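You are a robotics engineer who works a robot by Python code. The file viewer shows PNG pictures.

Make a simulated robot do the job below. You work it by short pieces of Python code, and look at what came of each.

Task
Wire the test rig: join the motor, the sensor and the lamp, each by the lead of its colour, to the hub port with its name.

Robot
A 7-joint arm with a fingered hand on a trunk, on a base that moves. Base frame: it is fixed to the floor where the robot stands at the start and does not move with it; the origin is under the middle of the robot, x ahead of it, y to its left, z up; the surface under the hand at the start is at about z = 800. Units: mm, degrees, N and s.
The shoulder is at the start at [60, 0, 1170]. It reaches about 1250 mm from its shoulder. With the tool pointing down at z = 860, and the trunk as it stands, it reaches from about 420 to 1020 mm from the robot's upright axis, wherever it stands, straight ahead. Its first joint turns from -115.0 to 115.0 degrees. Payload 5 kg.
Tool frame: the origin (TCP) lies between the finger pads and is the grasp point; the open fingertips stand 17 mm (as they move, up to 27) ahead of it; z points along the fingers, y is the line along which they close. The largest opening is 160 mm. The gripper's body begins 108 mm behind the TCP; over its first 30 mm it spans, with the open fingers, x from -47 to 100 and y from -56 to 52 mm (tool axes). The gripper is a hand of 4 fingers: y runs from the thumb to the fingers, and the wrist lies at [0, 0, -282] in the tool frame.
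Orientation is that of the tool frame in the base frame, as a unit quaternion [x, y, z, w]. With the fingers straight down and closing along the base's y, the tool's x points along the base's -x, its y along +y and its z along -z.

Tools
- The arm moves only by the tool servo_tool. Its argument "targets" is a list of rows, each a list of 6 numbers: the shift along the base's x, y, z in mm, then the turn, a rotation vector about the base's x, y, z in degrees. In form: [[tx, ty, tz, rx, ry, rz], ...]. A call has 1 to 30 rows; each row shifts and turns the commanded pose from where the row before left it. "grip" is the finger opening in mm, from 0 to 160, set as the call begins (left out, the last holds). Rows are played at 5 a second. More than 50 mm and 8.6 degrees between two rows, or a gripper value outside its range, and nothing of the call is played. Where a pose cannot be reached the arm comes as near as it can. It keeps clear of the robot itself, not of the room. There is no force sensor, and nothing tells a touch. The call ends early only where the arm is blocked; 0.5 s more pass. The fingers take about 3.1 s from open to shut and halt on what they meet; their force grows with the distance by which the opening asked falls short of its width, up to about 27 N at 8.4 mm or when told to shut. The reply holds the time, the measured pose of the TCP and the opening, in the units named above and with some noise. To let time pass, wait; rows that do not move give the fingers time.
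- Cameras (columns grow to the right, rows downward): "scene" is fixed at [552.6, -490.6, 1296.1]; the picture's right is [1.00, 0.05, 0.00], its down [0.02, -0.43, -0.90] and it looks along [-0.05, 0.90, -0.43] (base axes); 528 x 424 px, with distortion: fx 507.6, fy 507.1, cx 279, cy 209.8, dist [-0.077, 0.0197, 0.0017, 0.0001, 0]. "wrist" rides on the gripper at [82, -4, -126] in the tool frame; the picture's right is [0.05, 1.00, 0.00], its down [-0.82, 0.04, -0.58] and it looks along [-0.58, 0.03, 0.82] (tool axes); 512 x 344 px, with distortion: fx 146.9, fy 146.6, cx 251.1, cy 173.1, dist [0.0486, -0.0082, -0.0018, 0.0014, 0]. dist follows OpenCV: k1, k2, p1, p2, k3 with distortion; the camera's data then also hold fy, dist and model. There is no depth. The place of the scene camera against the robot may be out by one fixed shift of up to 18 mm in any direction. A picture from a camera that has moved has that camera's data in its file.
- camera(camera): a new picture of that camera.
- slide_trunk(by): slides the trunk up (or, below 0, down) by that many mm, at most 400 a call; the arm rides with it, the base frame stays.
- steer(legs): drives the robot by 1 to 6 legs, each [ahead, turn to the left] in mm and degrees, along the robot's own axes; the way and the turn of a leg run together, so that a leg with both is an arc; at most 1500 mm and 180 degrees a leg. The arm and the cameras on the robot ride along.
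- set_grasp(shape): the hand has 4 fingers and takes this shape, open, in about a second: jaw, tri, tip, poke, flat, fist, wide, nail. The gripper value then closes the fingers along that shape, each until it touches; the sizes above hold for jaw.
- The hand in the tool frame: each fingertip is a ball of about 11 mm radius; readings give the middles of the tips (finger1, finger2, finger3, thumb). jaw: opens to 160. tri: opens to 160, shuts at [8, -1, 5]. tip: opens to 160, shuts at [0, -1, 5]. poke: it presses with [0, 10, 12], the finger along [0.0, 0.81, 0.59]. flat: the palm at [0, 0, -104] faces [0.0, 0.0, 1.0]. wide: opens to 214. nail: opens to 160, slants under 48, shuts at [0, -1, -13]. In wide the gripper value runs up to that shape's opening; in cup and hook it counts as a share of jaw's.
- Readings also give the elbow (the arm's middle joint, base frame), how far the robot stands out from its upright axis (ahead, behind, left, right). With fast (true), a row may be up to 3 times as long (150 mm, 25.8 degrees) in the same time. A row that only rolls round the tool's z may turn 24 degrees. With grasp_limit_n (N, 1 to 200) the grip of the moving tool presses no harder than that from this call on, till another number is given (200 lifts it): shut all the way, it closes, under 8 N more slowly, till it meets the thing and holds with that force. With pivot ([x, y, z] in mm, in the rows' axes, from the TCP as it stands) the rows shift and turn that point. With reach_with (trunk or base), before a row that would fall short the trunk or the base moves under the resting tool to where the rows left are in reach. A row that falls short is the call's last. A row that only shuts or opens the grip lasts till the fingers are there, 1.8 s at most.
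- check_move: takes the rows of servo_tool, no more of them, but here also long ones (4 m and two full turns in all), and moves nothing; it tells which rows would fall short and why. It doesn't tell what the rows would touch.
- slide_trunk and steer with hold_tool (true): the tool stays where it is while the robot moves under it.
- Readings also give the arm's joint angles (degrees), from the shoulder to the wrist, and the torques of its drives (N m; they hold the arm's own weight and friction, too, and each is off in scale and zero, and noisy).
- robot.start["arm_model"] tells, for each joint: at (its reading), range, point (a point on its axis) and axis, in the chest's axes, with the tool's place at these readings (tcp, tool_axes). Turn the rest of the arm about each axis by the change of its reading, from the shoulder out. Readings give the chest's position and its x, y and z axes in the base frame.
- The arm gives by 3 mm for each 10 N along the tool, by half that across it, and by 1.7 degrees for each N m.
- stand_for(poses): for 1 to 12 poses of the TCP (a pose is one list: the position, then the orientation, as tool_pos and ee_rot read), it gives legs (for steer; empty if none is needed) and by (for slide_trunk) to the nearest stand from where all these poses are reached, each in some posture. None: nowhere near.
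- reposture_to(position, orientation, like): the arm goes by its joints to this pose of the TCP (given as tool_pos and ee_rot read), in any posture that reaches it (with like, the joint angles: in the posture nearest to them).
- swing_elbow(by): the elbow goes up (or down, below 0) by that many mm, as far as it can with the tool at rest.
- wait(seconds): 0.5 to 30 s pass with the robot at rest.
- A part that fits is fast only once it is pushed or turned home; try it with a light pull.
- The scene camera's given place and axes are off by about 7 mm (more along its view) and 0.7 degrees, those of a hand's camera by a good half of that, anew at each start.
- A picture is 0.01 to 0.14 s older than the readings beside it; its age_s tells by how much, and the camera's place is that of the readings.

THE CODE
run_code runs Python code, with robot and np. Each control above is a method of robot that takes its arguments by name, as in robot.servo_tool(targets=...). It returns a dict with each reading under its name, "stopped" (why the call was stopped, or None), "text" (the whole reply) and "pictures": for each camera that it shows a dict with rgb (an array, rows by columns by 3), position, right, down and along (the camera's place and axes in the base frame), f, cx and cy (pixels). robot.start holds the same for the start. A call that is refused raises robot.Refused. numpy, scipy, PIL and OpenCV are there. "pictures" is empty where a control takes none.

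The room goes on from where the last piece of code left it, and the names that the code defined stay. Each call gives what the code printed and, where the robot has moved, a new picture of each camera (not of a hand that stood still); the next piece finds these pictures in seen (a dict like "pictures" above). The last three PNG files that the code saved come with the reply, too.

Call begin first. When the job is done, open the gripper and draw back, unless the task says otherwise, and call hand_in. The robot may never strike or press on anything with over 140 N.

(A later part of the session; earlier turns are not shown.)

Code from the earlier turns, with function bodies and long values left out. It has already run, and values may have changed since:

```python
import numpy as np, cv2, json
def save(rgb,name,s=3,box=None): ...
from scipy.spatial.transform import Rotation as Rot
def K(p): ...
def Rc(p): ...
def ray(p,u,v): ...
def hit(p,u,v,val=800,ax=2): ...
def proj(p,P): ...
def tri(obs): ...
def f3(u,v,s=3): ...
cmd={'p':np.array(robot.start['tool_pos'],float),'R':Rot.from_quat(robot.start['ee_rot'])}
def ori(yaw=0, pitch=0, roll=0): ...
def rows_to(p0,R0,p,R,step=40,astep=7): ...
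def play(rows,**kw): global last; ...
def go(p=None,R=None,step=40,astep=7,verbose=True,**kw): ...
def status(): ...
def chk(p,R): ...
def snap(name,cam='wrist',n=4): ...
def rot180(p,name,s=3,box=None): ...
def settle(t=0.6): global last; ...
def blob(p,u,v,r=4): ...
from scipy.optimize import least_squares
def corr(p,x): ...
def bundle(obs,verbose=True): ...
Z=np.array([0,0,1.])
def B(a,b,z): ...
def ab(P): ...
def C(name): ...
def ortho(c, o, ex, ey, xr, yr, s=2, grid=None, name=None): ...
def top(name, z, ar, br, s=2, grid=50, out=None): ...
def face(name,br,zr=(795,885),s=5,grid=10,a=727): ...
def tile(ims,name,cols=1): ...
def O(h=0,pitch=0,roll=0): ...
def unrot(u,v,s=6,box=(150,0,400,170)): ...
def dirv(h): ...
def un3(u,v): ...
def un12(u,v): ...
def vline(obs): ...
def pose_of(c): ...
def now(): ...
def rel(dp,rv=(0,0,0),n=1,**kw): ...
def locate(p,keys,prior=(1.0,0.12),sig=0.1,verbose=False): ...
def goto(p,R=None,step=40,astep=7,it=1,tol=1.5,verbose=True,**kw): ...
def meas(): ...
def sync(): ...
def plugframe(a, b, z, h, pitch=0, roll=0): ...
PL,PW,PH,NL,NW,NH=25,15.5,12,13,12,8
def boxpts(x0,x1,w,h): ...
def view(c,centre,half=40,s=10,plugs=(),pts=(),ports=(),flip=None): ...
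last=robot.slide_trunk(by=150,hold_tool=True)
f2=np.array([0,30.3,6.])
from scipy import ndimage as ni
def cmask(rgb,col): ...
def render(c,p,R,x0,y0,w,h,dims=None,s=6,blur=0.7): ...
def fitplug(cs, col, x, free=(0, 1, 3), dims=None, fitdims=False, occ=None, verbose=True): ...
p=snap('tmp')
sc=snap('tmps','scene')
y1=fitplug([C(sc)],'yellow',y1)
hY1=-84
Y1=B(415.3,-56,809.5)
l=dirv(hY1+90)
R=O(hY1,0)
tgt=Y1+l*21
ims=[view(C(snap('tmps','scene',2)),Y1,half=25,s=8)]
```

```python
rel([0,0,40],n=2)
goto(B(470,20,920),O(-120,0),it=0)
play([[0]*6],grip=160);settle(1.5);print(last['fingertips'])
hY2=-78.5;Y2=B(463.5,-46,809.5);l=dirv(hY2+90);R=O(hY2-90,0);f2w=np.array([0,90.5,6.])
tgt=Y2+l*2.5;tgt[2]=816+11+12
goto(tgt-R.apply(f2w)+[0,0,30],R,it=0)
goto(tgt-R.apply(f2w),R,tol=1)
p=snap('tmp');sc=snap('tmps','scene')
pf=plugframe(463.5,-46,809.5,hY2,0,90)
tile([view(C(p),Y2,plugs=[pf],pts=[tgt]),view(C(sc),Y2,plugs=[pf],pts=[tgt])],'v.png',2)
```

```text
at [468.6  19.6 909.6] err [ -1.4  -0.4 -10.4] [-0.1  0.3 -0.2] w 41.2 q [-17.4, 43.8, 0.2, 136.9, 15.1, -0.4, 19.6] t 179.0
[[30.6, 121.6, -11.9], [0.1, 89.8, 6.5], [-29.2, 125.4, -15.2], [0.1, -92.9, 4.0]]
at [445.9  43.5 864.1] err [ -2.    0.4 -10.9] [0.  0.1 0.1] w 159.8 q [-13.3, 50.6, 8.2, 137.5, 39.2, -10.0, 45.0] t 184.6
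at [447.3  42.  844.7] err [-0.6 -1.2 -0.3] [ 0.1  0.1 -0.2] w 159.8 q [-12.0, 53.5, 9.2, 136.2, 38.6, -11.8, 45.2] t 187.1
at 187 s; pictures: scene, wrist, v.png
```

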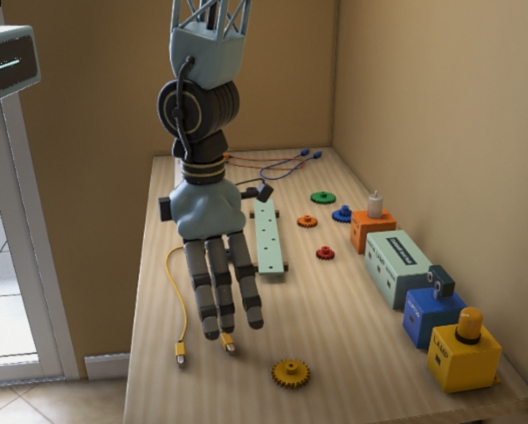

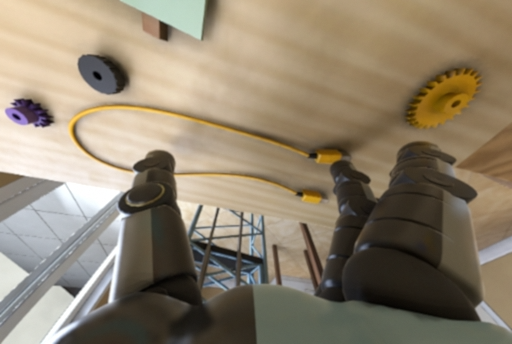

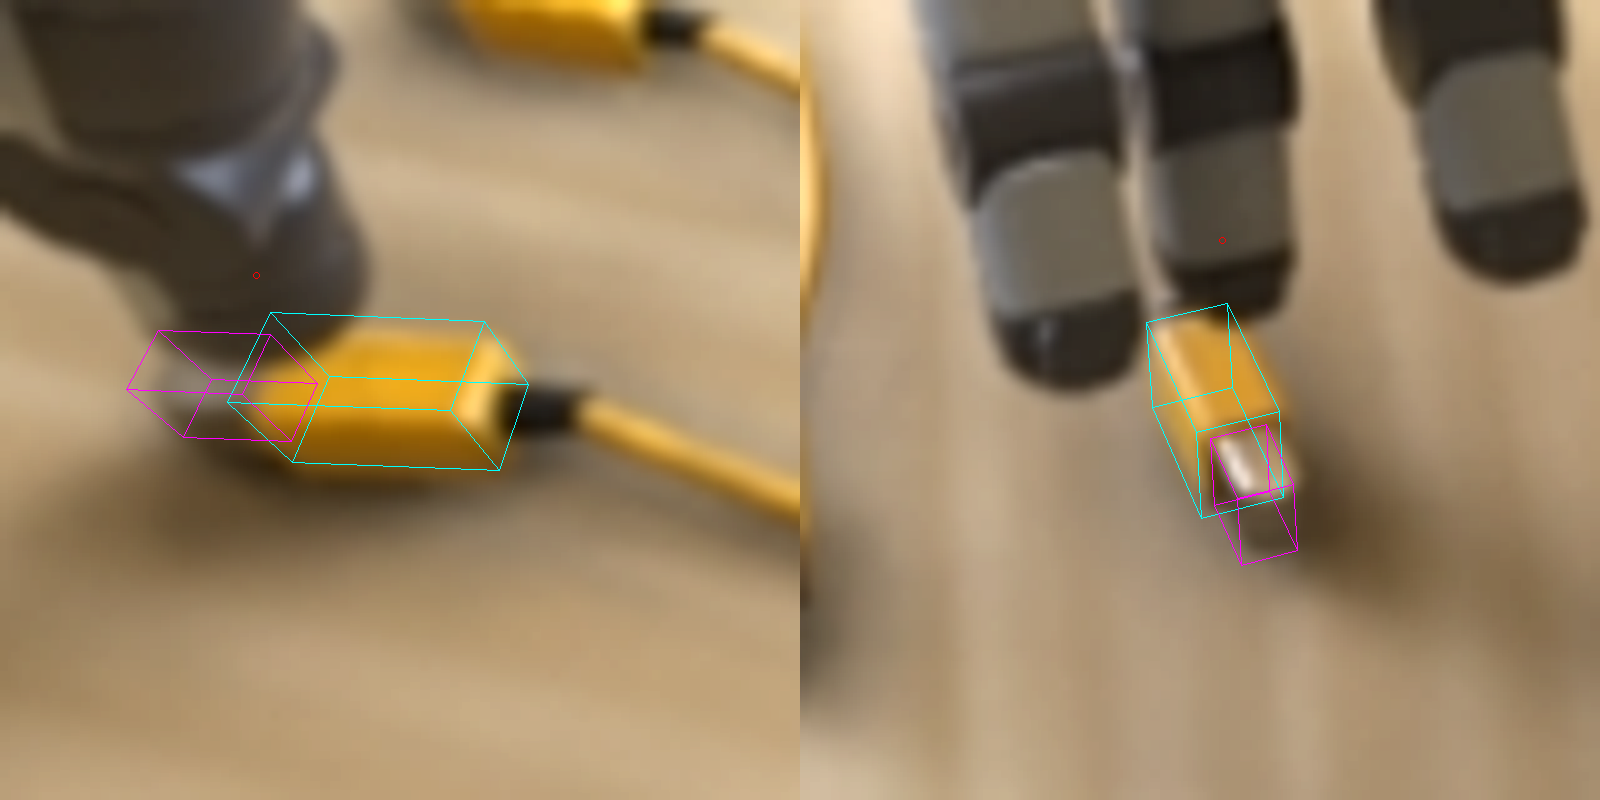

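```python
def play(rows,**kw):
    global last
    for i in range(0,len(rows),30):
        ch=[[float(x) for x in r] for r in rows[i:i+30]]
        p0=np.array(last['tool_pos'])
        last=robot.servo_tool(targets=ch,**kw)
        for r in ch:
            cmd['p']=cmd['p']+np.array(r[:3]);cmd['R']=Rot.from_rotvec(r[3:],degrees=True)*cmd['R']
        head=last['text'].split('clock:')[0].strip()
        if head: print('NOTE',head)
        e=np.array(last['tool_pos'])-p0-np.sum(ch,0)[:3]
        if last['stopped'] or (np.linalg.norm(e)>7 and 'pivot' not in kw):
            print('STOPPED/SHORT',last['stopped'],ab(e)); sync()
            return False
    return True
_goto=goto
def goto(p,R=None,**kw):
    R=cmd['R'] if R is None else R
    sync();return _goto(p,R,**kw)
rel([0,0,-13]-l*0.5,n=4);settle(0.5);print(ab(meas()[0]),last['fingertips'][1],last['width'])
def both(P,half=25,s=8): return [view(C(snap('tmp','wrist',2)),P,half=half,s=s),view(C(snap('tmps','scene',2)),P,half=half,s=s)]
ims=both(Y2)
for dp in [l*4,l*4,l*4,l*4]:
    rel(dp,n=2);print(ab(meas()[0]),last['fingertips'][1],last['width'],last['joint torques']);ims+=both(Y2)
rel(l*4+Z*5,n=2);rel([0,0,30],n=3);settle(0.5);ims+=both(Y2)
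tile(ims,'v.png',4)
```

```text
[448.9  42.2 833.7] [0.1, 89.8, 6.5] 159.8
[452.7  43.8 832.8] [0.1, 89.8, 6.5] 159.8 [-0.66, -33.17, 1.59, 1.14, 0.08, 0.02, -0.24]
[455.5  43.8 832.9] [0.1, 89.8, 6.5] 159.8 [-0.24, -32.41, 1.2, -0.01, 0.03, 0.01, -0.33]
[459.3  45.4 833.6] [0.1, 89.8, 6.5] 159.8 [0.45, -33.62, 2.66, 1.36, -0.04, 0.11, -0.11]
[463.5  46.2 832.7] [0.1, 89.8, 6.5] 159.8 [-2.15, -34.6, 0.24, 1.11, 0.09, -0.03, -0.14]
at 194 s; pictures: scene, wrist, v.png
```

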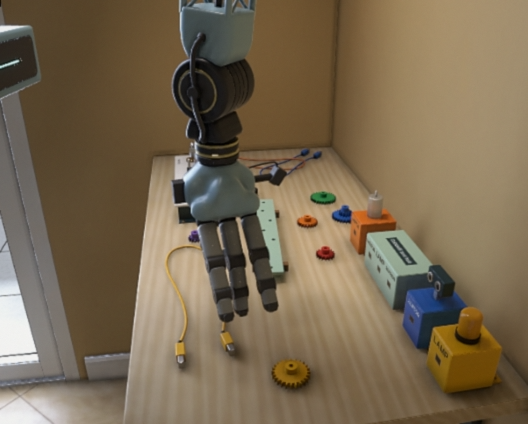

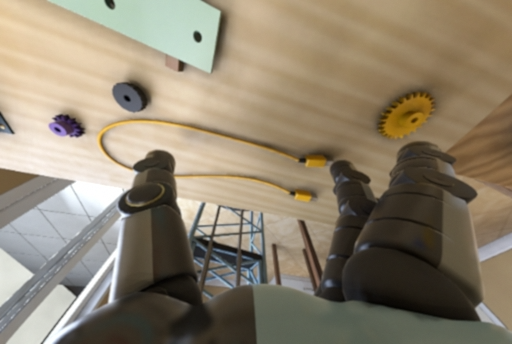

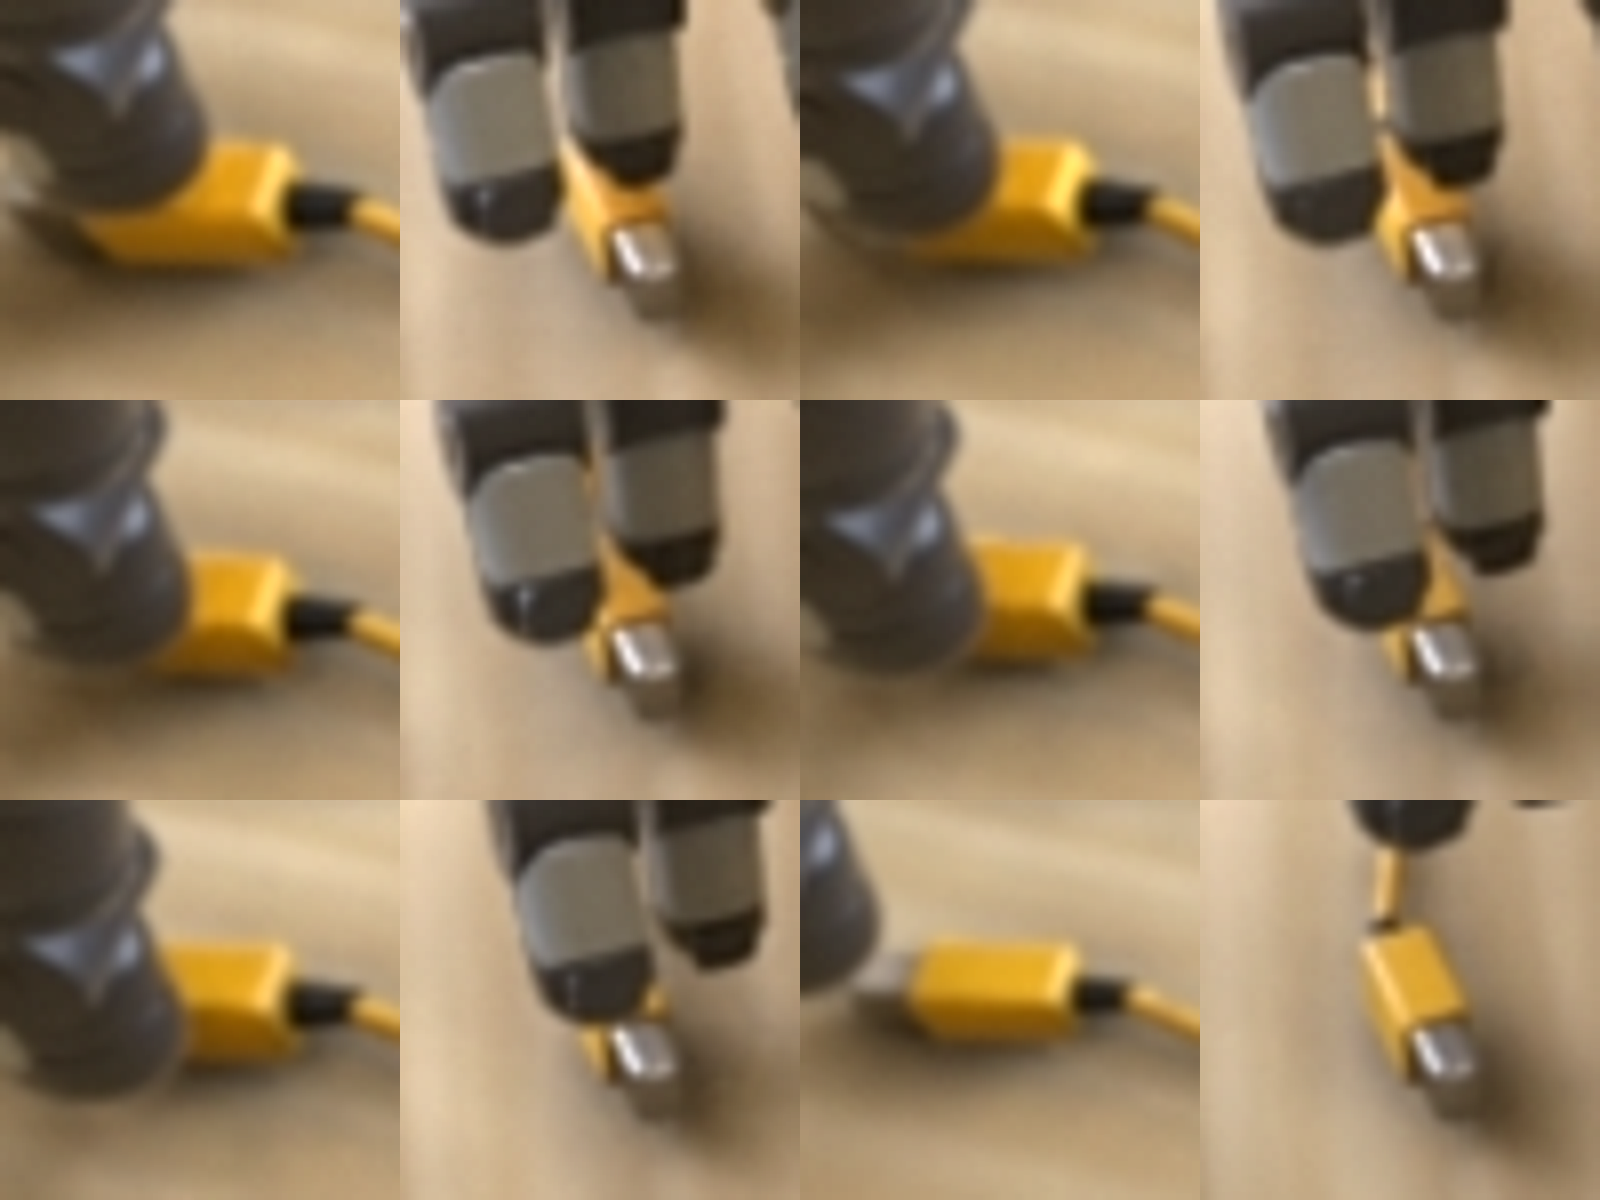

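```python
def fing(): return (last['width'],tuple(last['fingertips'][1]),tuple(last['fingertips'][3]))
def touch_down(maxd=8,step=0.6):
    f0=fing();d=0
    while d<maxd:
        rel([0,0,-step]);d+=step
        print('  ',ab(meas()[0]),fing(),last['joint torques'][3:])
        if fing()!=f0: return True
    return False
tgt=Y2+l*2.0;tgt[2]=816+11+3
goto(tgt-R.apply(f2w)+8*Z,R,tol=1)
rel([0,0,-9.5],n=3);settle(0.5)
print(touch_down(6))
ims=both(Y2,s=12);tile(ims,'v.png',2)
```

```text
at [447.4  42.6 843.6] err [-0.  -0.5 -0.4] [-0.1 -0.   0.3] w 159.8 q [-12.1, 53.7, 9.2, 136.2, 38.7, -12.1, 44.6] t 196.3
   [446.8  43.2 834. ] (159.8, (0.1, 89.8, 6.5), (0.1, -92.9, 4.0)) [1.2, -0.11, -0.35, -0.26]
   [447.2  43.  832.2] (159.8, (0.1, 89.8, 6.5), (0.1, -92.9, 4.0)) [1.3, -0.08, -0.11, -0.18]
   [447.1  43.  832.4] (159.8, (0.1, 89.8, 6.5), (0.1, -92.9, 4.0)) [3.17, -0.07, -0.09, -0.1]
   [447.2  42.9 832.4] (159.8, (0.1, 89.8, 6.5), (0.1, -92.9, 4.0)) [1.48, 0.07, -0.07, -0.21]
   [447.5  42.7 831.5] (159.8, (0.1, 89.8, 6.5), (0.1, -92.9, 4.0)) [0.62, -0.14, -0.16, -0.11]
   [447.1  43.7 831. ] (159.9, (0.1, 89.8, 6.5), (0.1, -92.9, 4.0)) [2.08, -0.04, -0.1, -0.06]
True
at 200 s; pictures: scene, wrist, v.png
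```

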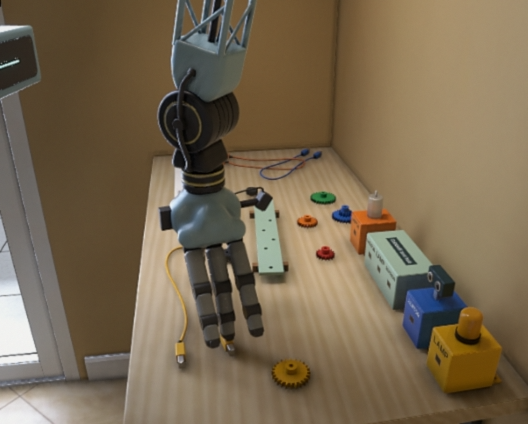

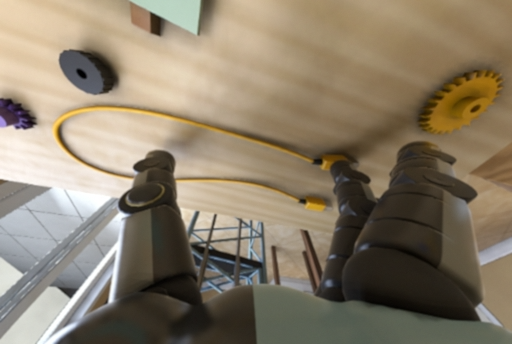

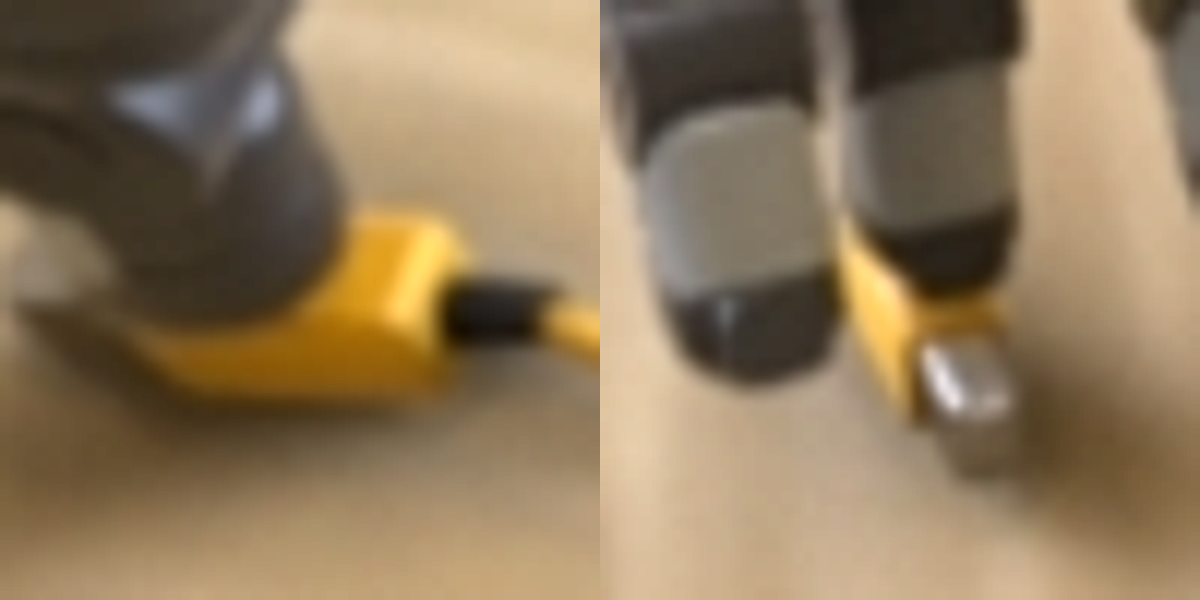

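```python
rel([0,0,-0.7]);ims=both(Y2)
for dp in [l*3,l*3,l*4,l*4]:
    rel(dp,n=2);print(ab(meas()[0]),last['fingertips'][1],last['width'],last['joint torques']);ims+=both(Y2)
rel(l*4+Z*1,n=2);rel([0,0,30],n=3);settle(0.5);ims+=both(Y2)
tile(ims,'v.png',4)
```

```text
[448.7  44.3 831. ] [0.0, 90.6, 5.7] 159.9 [-0.02, -32.48, 0.56, 1.14, -0.03, -0.18, -0.16]
[452.9  45.7 831. ] [0.0, 90.6, 5.7] 159.9 [-1.48, -33.29, 1.47, 2.3, -0.06, -0.11, -0.21]
[456.5  46.8 830.5] [-0.8, 89.9, 6.9] 159.9 [0.18, -32.51, 2.8, 1.66, -0.13, 0.09, -0.19]
[461.5  46.4 831. ] [0.0, 91.0, 7.0] 159.9 [0.17, -33.68, 1.61, 1.25, 0.04, 0.12, -0.22]
at 206 s; pictures: scene, wrist, v.png
```

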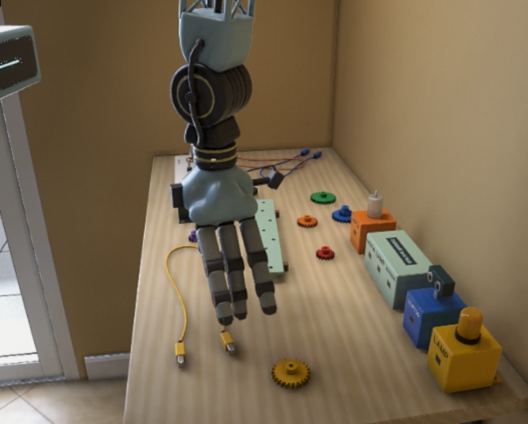

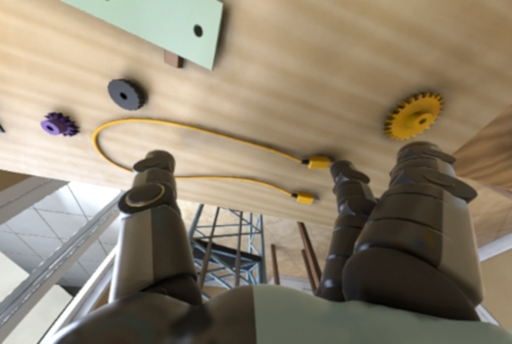

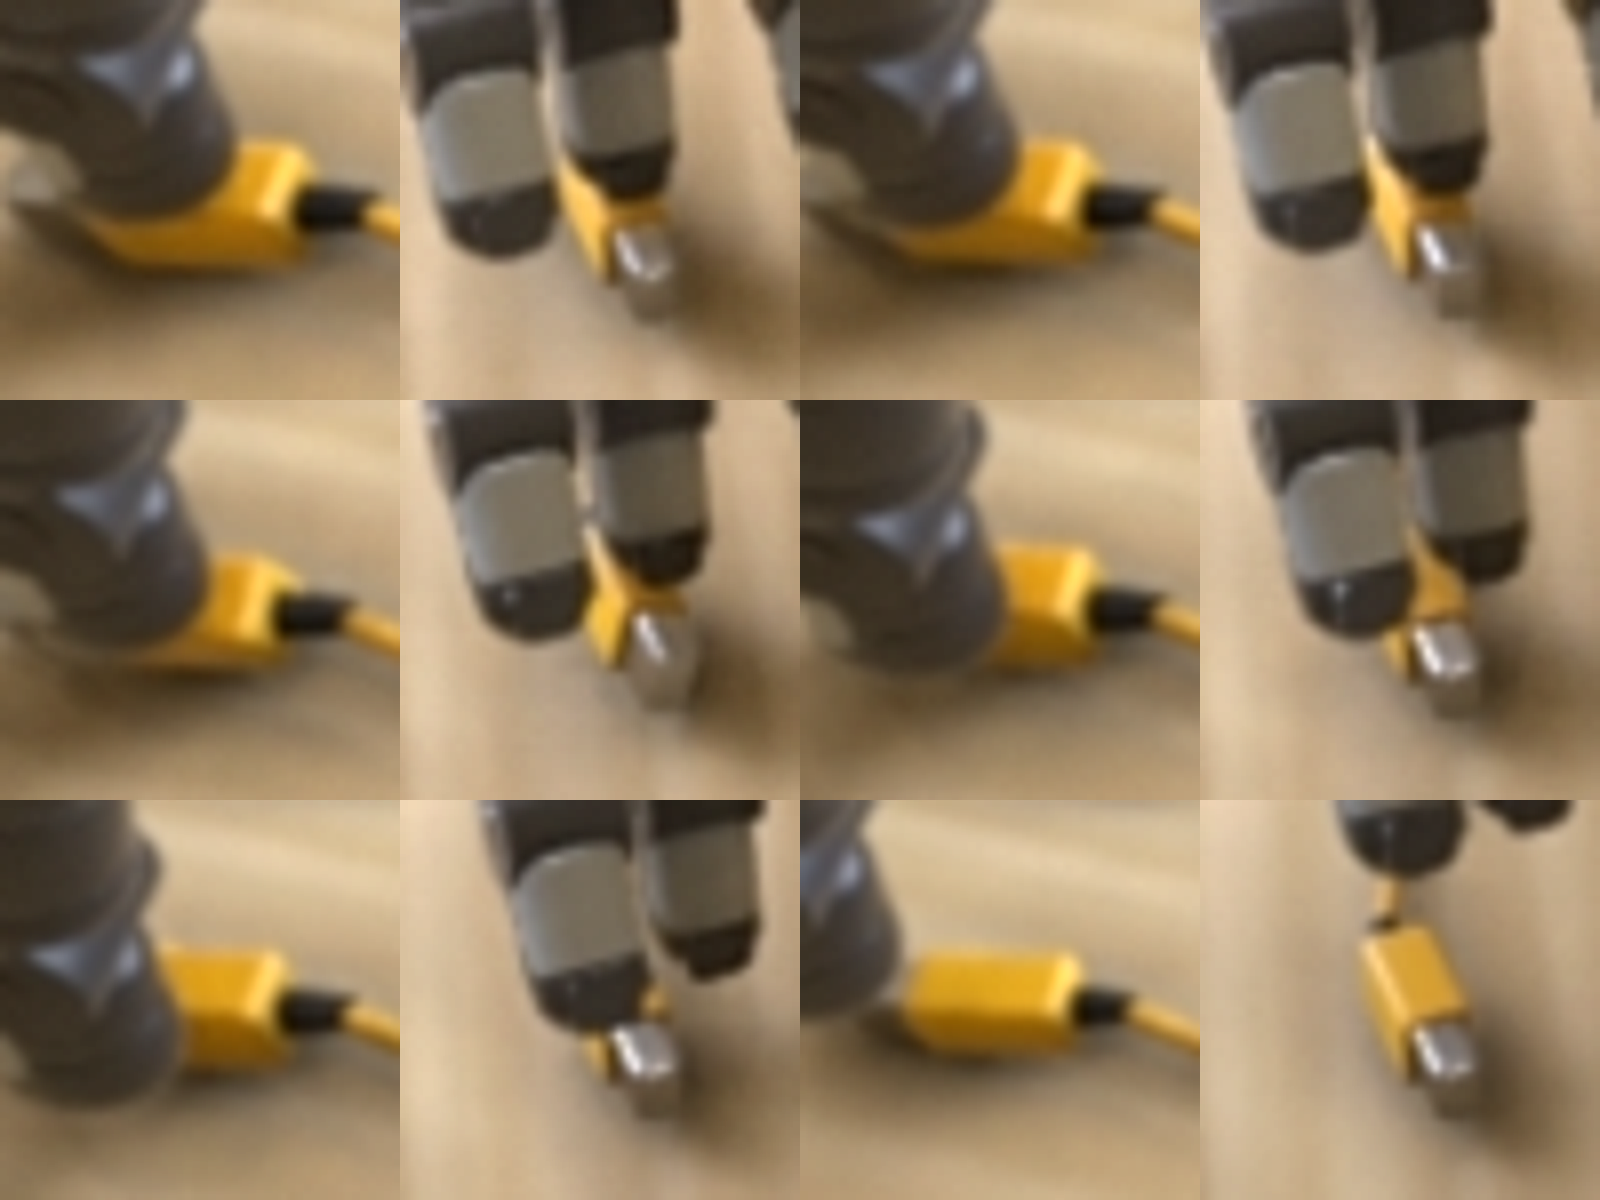

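```python
tgt=Y2-l*0.5;tgt[2]=816+11+3
goto(tgt-R.apply(f2w)+8*Z,R,tol=0.8)
rel([0,0,-11],n=3);settle(0.5)
print(touch_down(5))
rel([0,0,-0.8]);ims=both(Y2)
for dp in [l*5-0.3*Z,l*4-0.4*Z,l*4-0.6*Z,l*4-1.5*Z]:
    rel(dp,n=2);print(ab(meas()[0]),last['fingertips'][1],last['width'],last['joint torques']);ims+=both(Y2)
rel(l*3+Z*1,n=2);rel([0,0,30],n=3);settle(0.5);ims+=both(Y2)
tile(ims,'v.png',4)
```

```text
at [443.6  42.9 843.9] err [-1.4  0.3 -0.1] [-0.  -0.  -0.1] w 159.9 q [-11.7, 53.7, 9.7, 136.5, 39.0, -12.6, 44.7] t 209.1
   [444.9  41.4 833. ] (159.9, (0.0, 91.0, 7.0), (0.1, -92.9, 4.0)) [1.97, -0.08, 0.02, -0.11]
   [445.8  42.  832. ] (159.9, (0.0, 91.0, 7.0), (0.1, -92.9, 4.0)) [1.42, -0.06, -0.16, -0.29]
   [446.   42.9 831.5] (159.9, (0.0, 91.0, 7.0), (0.1, -92.9, 4.0)) [1.73, 0.12, -0.09, -0.11]
   [446.   42.9 831.6] (159.9, (0.0, 91.0, 7.0), (0.1, -92.9, 4.0)) [1.64, -0.06, -0.16, -0.1]
   [446.   42.9 831.6] (159.9, (0.0, 91.0, 7.0), (0.1, -92.9, 4.0)) [2.02, -0.07, -0.15, -0.12]
   [444.4  43.2 829. ] (159.9, (0.1, 91.1, 6.3), (0.1, -92.9, 4.0)) [1.31, 0.02, 0.03, -0.1]
True
[448.1  42.7 828.7] [0.2, 91.1, 5.2] 160.2 [-0.32, -32.85, 1.84, 0.09, -0.19, -0.15, -0.21]
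[451.6  42.7 828.7] [0.2, 91.1, 5.2] 160.2 [1.0, -32.39, 2.05, 1.39, -0.04, -0.13, -0.39]
[456.7  43.8 829.3] [0.2, 91.1, 5.2] 160.2 [0.03, -30.55, 1.88, -0.21, -0.23, -0.02, -0.3]
[460.   45.1 827.8] [0.2, 91.1, 5.2] 159.7 [-0.31, -31.04, 1.84, 0.4, -0.02, 0.22, -0.04]
at 220 s; pictures: scene, wrist, v.png
```

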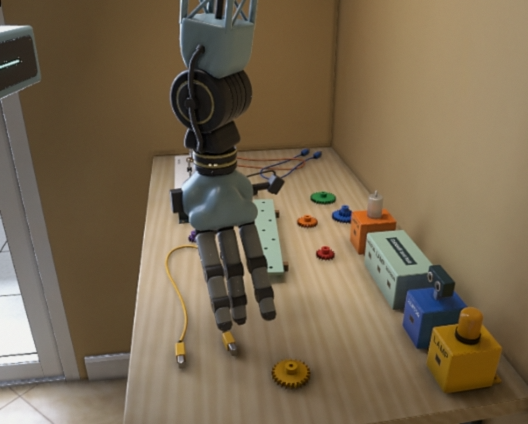

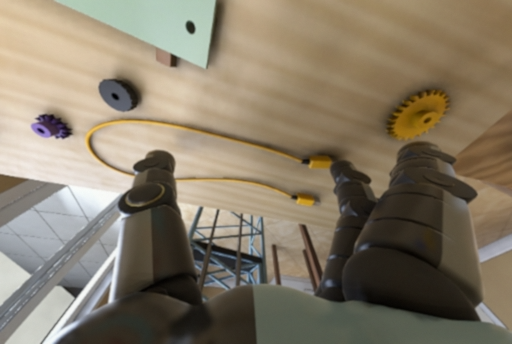

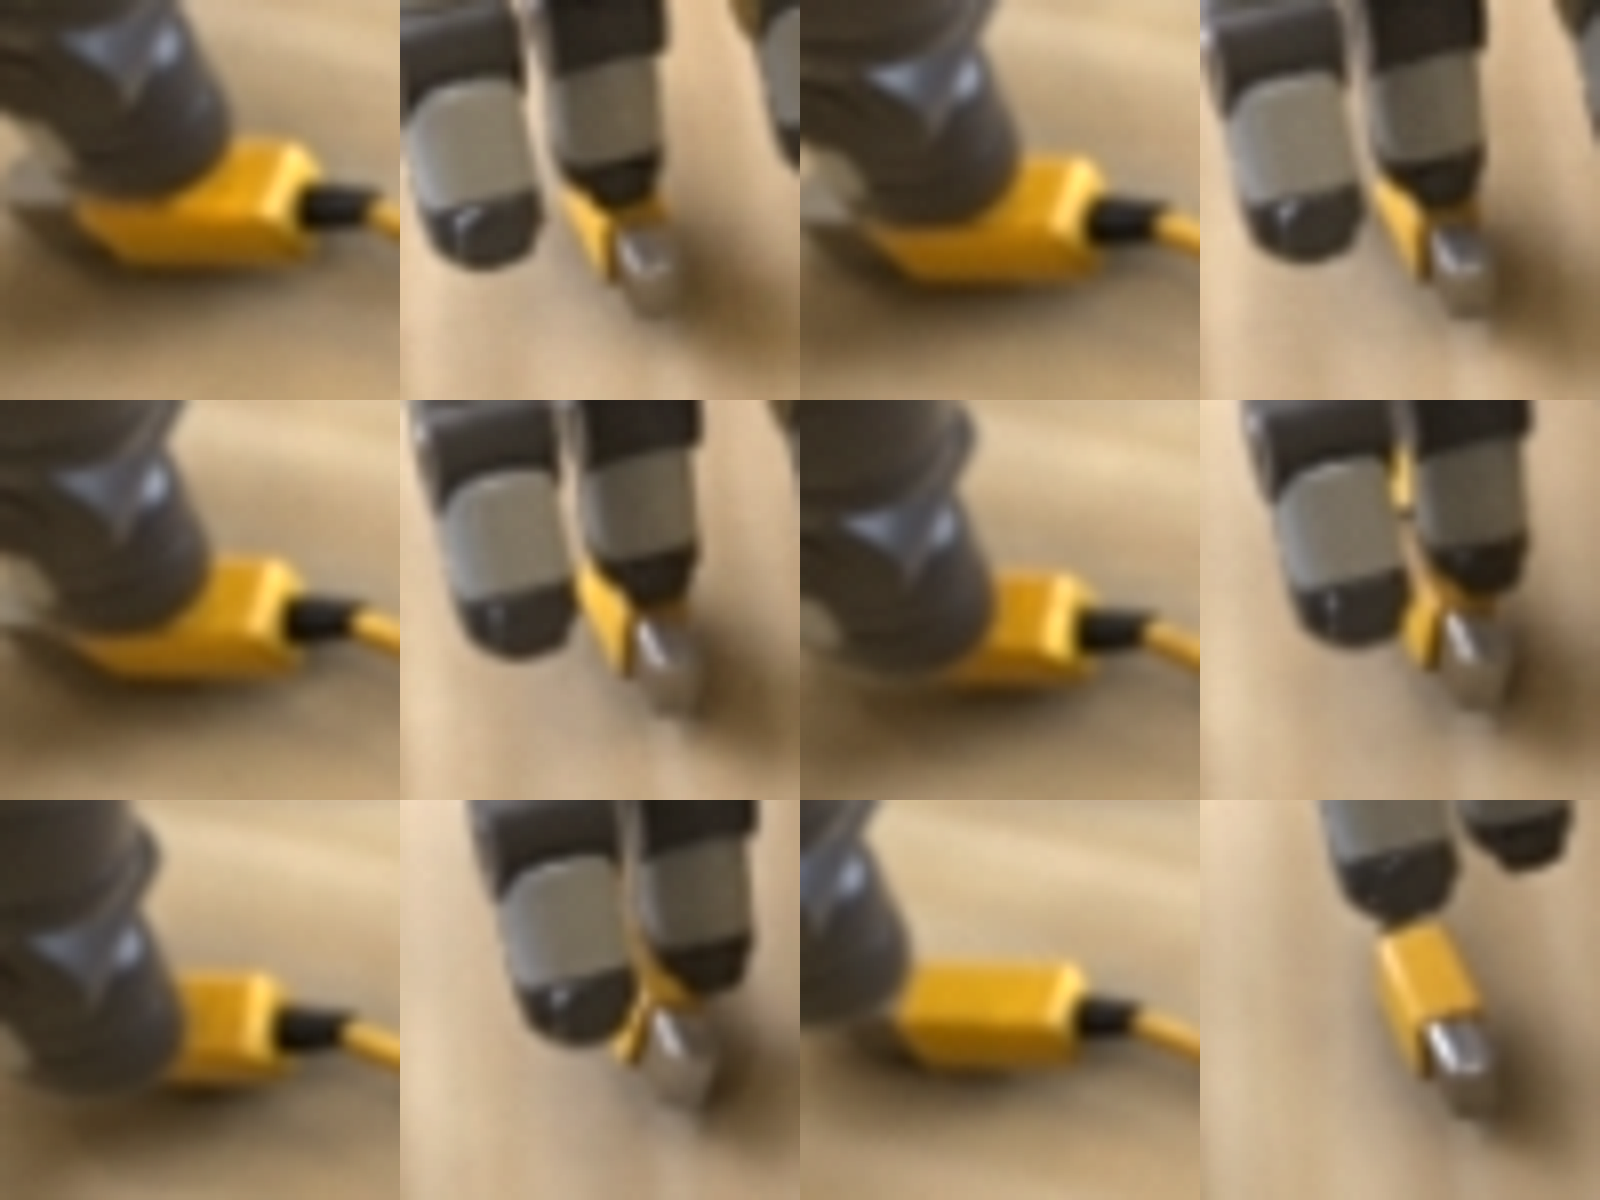

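```python
R=O(hY2-90,-20)
rel([0,0,15]);
y2=fitplug([C(snap('tmp'))],'yellow',(466,-46,809,-78.5,0,90),free=(0,1))
goto(Y2+l*3+Z*70-R.apply(f2w),R,it=0)
settle();y2=fitplug([C(snap('tmp'))],'yellow',(466,-46,809,-78.5,0,90),free=(0,1))
y2s=fitplug([C(snap('tmps','scene'))],'yellow',(466,-46,809,-78.5,0,90),free=(0,1))
Y2=B(*((y2[:3]+y2s[:3])/2))
tgt=Y2+l*1.2;tgt[2]=824.5
goto(tgt-R.apply(f2w)+10*Z,R,tol=0.8)
p=snap('tmp');sc=snap('tmps','scene')
pf=plugframe(*((y2+y2s)/2))
tile([view(C(p),Y2,plugs=[pf],pts=[tgt+10*Z]),view(C(sc),Y2,plugs=[pf],pts=[tgt+10*Z])],'v.png',2)
```

```text
fit [468.1 -42.7 809.  -78.5   0.   90.   25.   15.5  12. ] cost 7.72
at [449.9  43.2 883.3] err [ 3.5  0.3 -1.8] [-1.7  3.7  0.4] w 159.5 q [1.4, 53.5, 21.0, 146.7, 21.5, -36.1, 54.9] t 221.9
fit [468.  -44.2 809.  -78.5   0.   90.   25.   15.5  12. ] cost 4.99
fit [467.5 -44.4 809.  -78.5   0.   90.   25.   15.5  12. ] cost 4.56
at [449.8  44.6 839.4] err [ 1.   0.4 -0.7] [ 0.2 -0.   0.1] w 159.5 q [3.4, 62.7, 20.7, 145.6, 15.1, -47.0, 56.4] t 225.0
at 225 s; pictures: scene, wrist, v.png
```

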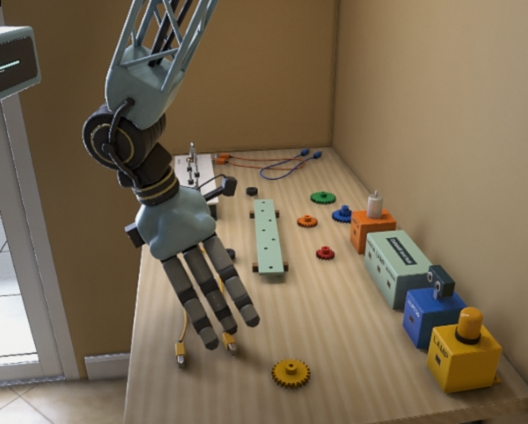

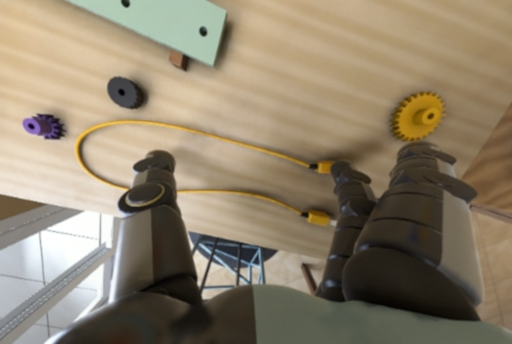

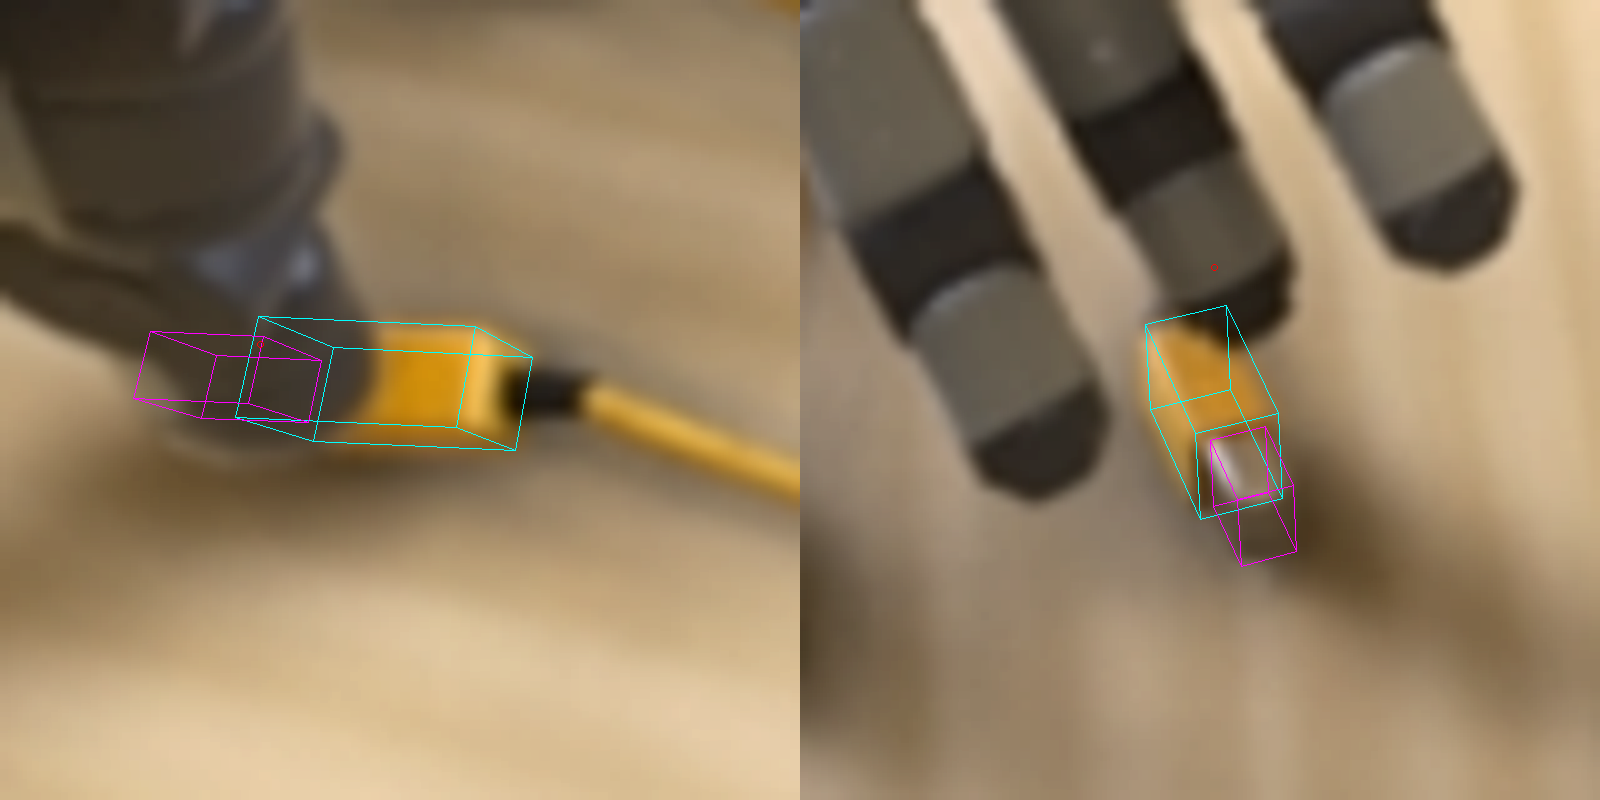

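```python
def turn_about(pv,axis,deg,n,extra=(0,0,0)):
    rows=[];p=cmd['p'].copy();dR=Rot.from_rotvec(np.array(axis)*deg/n,degrees=True);pv=np.array(pv,float)
    for i in range(n):
        q=pv+dR.apply(p-pv)+np.array(extra)/n;rows.append(list(q-p)+list(np.array(axis)*deg/n));p=q
    return play(rows)
rel([0,0,-7.5],n=3);settle(0.5)
print(touch_down(5))
rel([0,0,-0.6]);ims=both(Y2);sync()
ball=cmd['p']+cmd['R'].apply(f2w);print(ab(ball))
pv=Y2+l*5.75;pv[2]=801;ax=np.cross(Z,l)
for i in range(4):
    turn_about(pv,ax,13,4);print(ab(meas()[0]+meas()[1].apply(f2w)),last['fingertips'][1],last['width'],last['joint torques']);ims+=both(Y2)
rel(l*4+Z*4,n=2);rel([0,0,30],n=3);settle(0.5);ims+=both(Y2)
tile(ims,'v.png',4)
```

```text
[449.2  44.2 832.2] (159.5, (-0.1, 90.3, 5.9), (0.1, -92.9, 4.0)) [4.87, -0.24, -0.73, -0.07]
   [448.7  43.2 830.9] (159.5, (-0.1, 90.3, 5.9), (0.1, -92.9, 4.0)) [5.76, -0.46, -0.73, -0.18]
   [448.1  44.5 830. ] (159.5, (0.2, 90.8, 5.8), (0.1, -92.9, 4.0)) [5.67, -0.22, -0.56, -0.31]
True
[468.1 -43.8 824.7]
[473.  -43.7 825. ] [-0.3, 89.4, 7.4] 160.2 [1.46, -32.05, 3.75, 2.39, -0.04, -0.1, -0.21]
[479.5 -41.1 824.7] [-0.3, 89.4, 7.4] 160.2 [-1.8, -34.62, -1.13, -0.01, 0.02, 0.09, -0.14]
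[482.9 -40.9 823. ] [0.1, 91.4, 5.9] 160.2 [0.97, -37.32, -5.19, -1.3, -0.25, 0.22, -0.12]
[486.9 -41.3 820.8] [0.1, 91.4, 5.9] 160.2 [1.64, -38.16, -5.83, -2.18, -0.56, 0.88, -0.48]
at 236 s; pictures: scene, wrist, v.png
```

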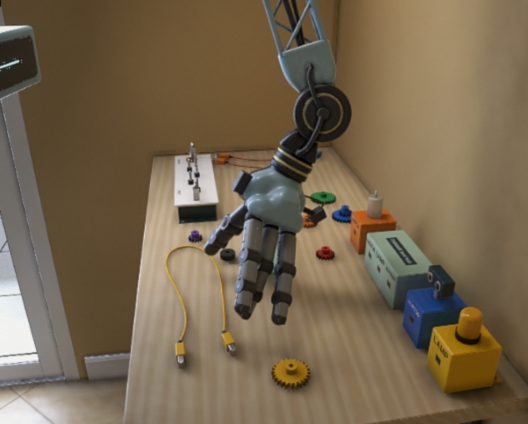

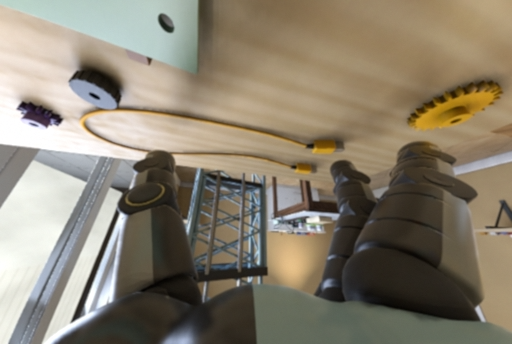

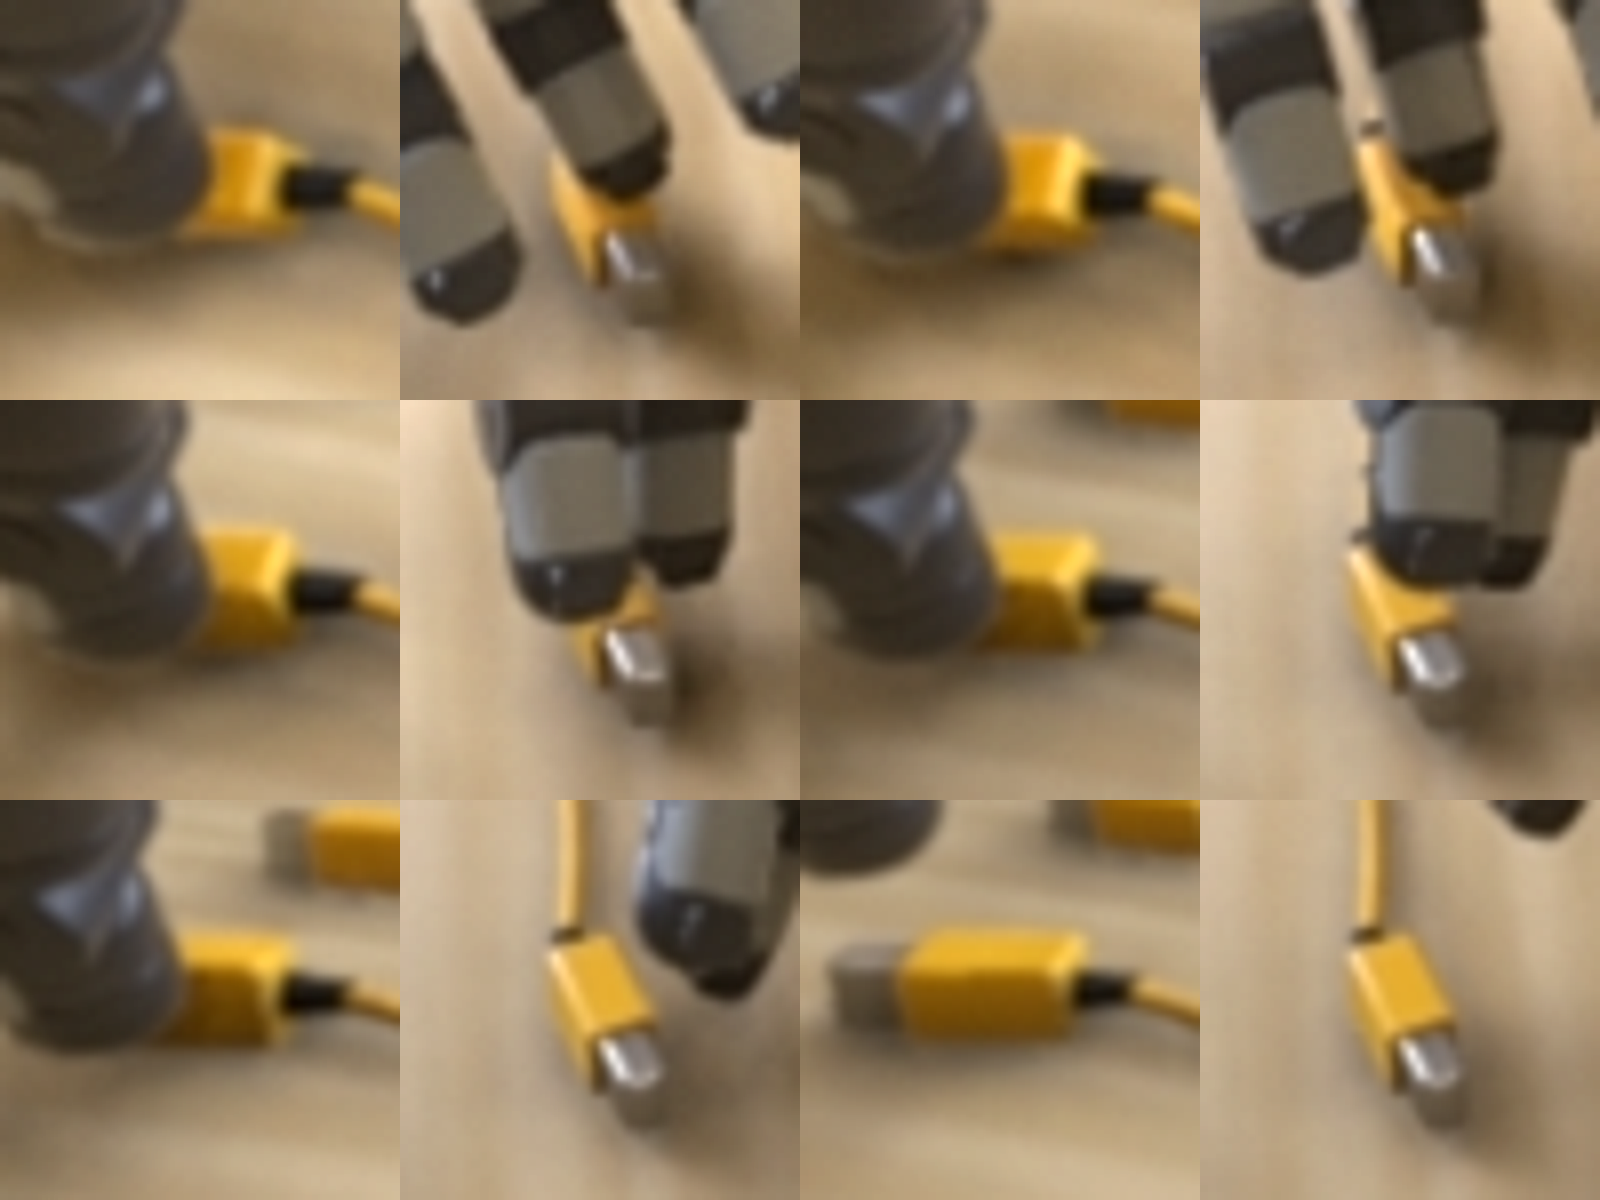

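```python
rel([0,0,50],n=2)
play([[0]*6],grip=30);
goto(B(480,0,920),O(-120,10),it=0)
goto(B(468,-20,880),O(-78.5,0),it=0);settle(1)
y2=fitplug([C(snap('tmp'))],'yellow',(468,-44,808.5,-78.5,0,90))
y2s=fitplug([C(snap('tmps','scene'))],'yellow',(468,-44,808.5,-78.5,0,90))
PC=np.array([0,-0.5,5.])
def pinch_pose(x,back=5.5,z=815,pitch=30,skew=0,roll=0):
    R=O(x[3]+skew,pitch,roll);P=B(x[0],x[1],z)-dirv(x[3])*back
    return P-R.apply(PC),R
y2=(y2+y2s)/2;y2[3]=-78.5
P,R=pinch_pose(y2,pitch=0,back=2)
goto(P+20*Z,R,tol=0.8)
Y2=B(*y2[:3]);tile([view(C(snap('tmp')),Y2,plugs=[plugframe(*y2)]),view(C(snap('tmps','scene')),Y2,plugs=[plugframe(*y2)])],'v.png',2)
```

```text
at [480.5  -1.8 919.8] err [ 0.5 -1.8 -0.2] [0.1 0.1 0. ] w 31.5 q [-33.3, 45.1, -14.7, 132.4, 15.1, 10.3, 24.2] t 242.6
at [466.3 -17.  877.9] err [-1.7  3.  -2.1] [-0.4 -0.   0.4] w 31.5 q [-13.9, 48.4, -1.4, 136.1, -9.0, -4.6, -2.9] t 244.5
fit [465.3 -43.5 808.5 -71.4   0.   90.   25.   15.5  12. ] cost 5.02
fit [466.8 -45.3 808.5 -81.5   0.   90.   25.   15.5  12. ] cost 4.23
at [464.5 -41.8 840.5] err [-1.6  0.5  0.5] [0.2 0.1 0.2] w 31.5 q [-10.5, 53.7, -1.6, 134.2, -10.8, -8.0, -4.5] t 248.0
at 248 s; pictures: scene, wrist, v.png
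```

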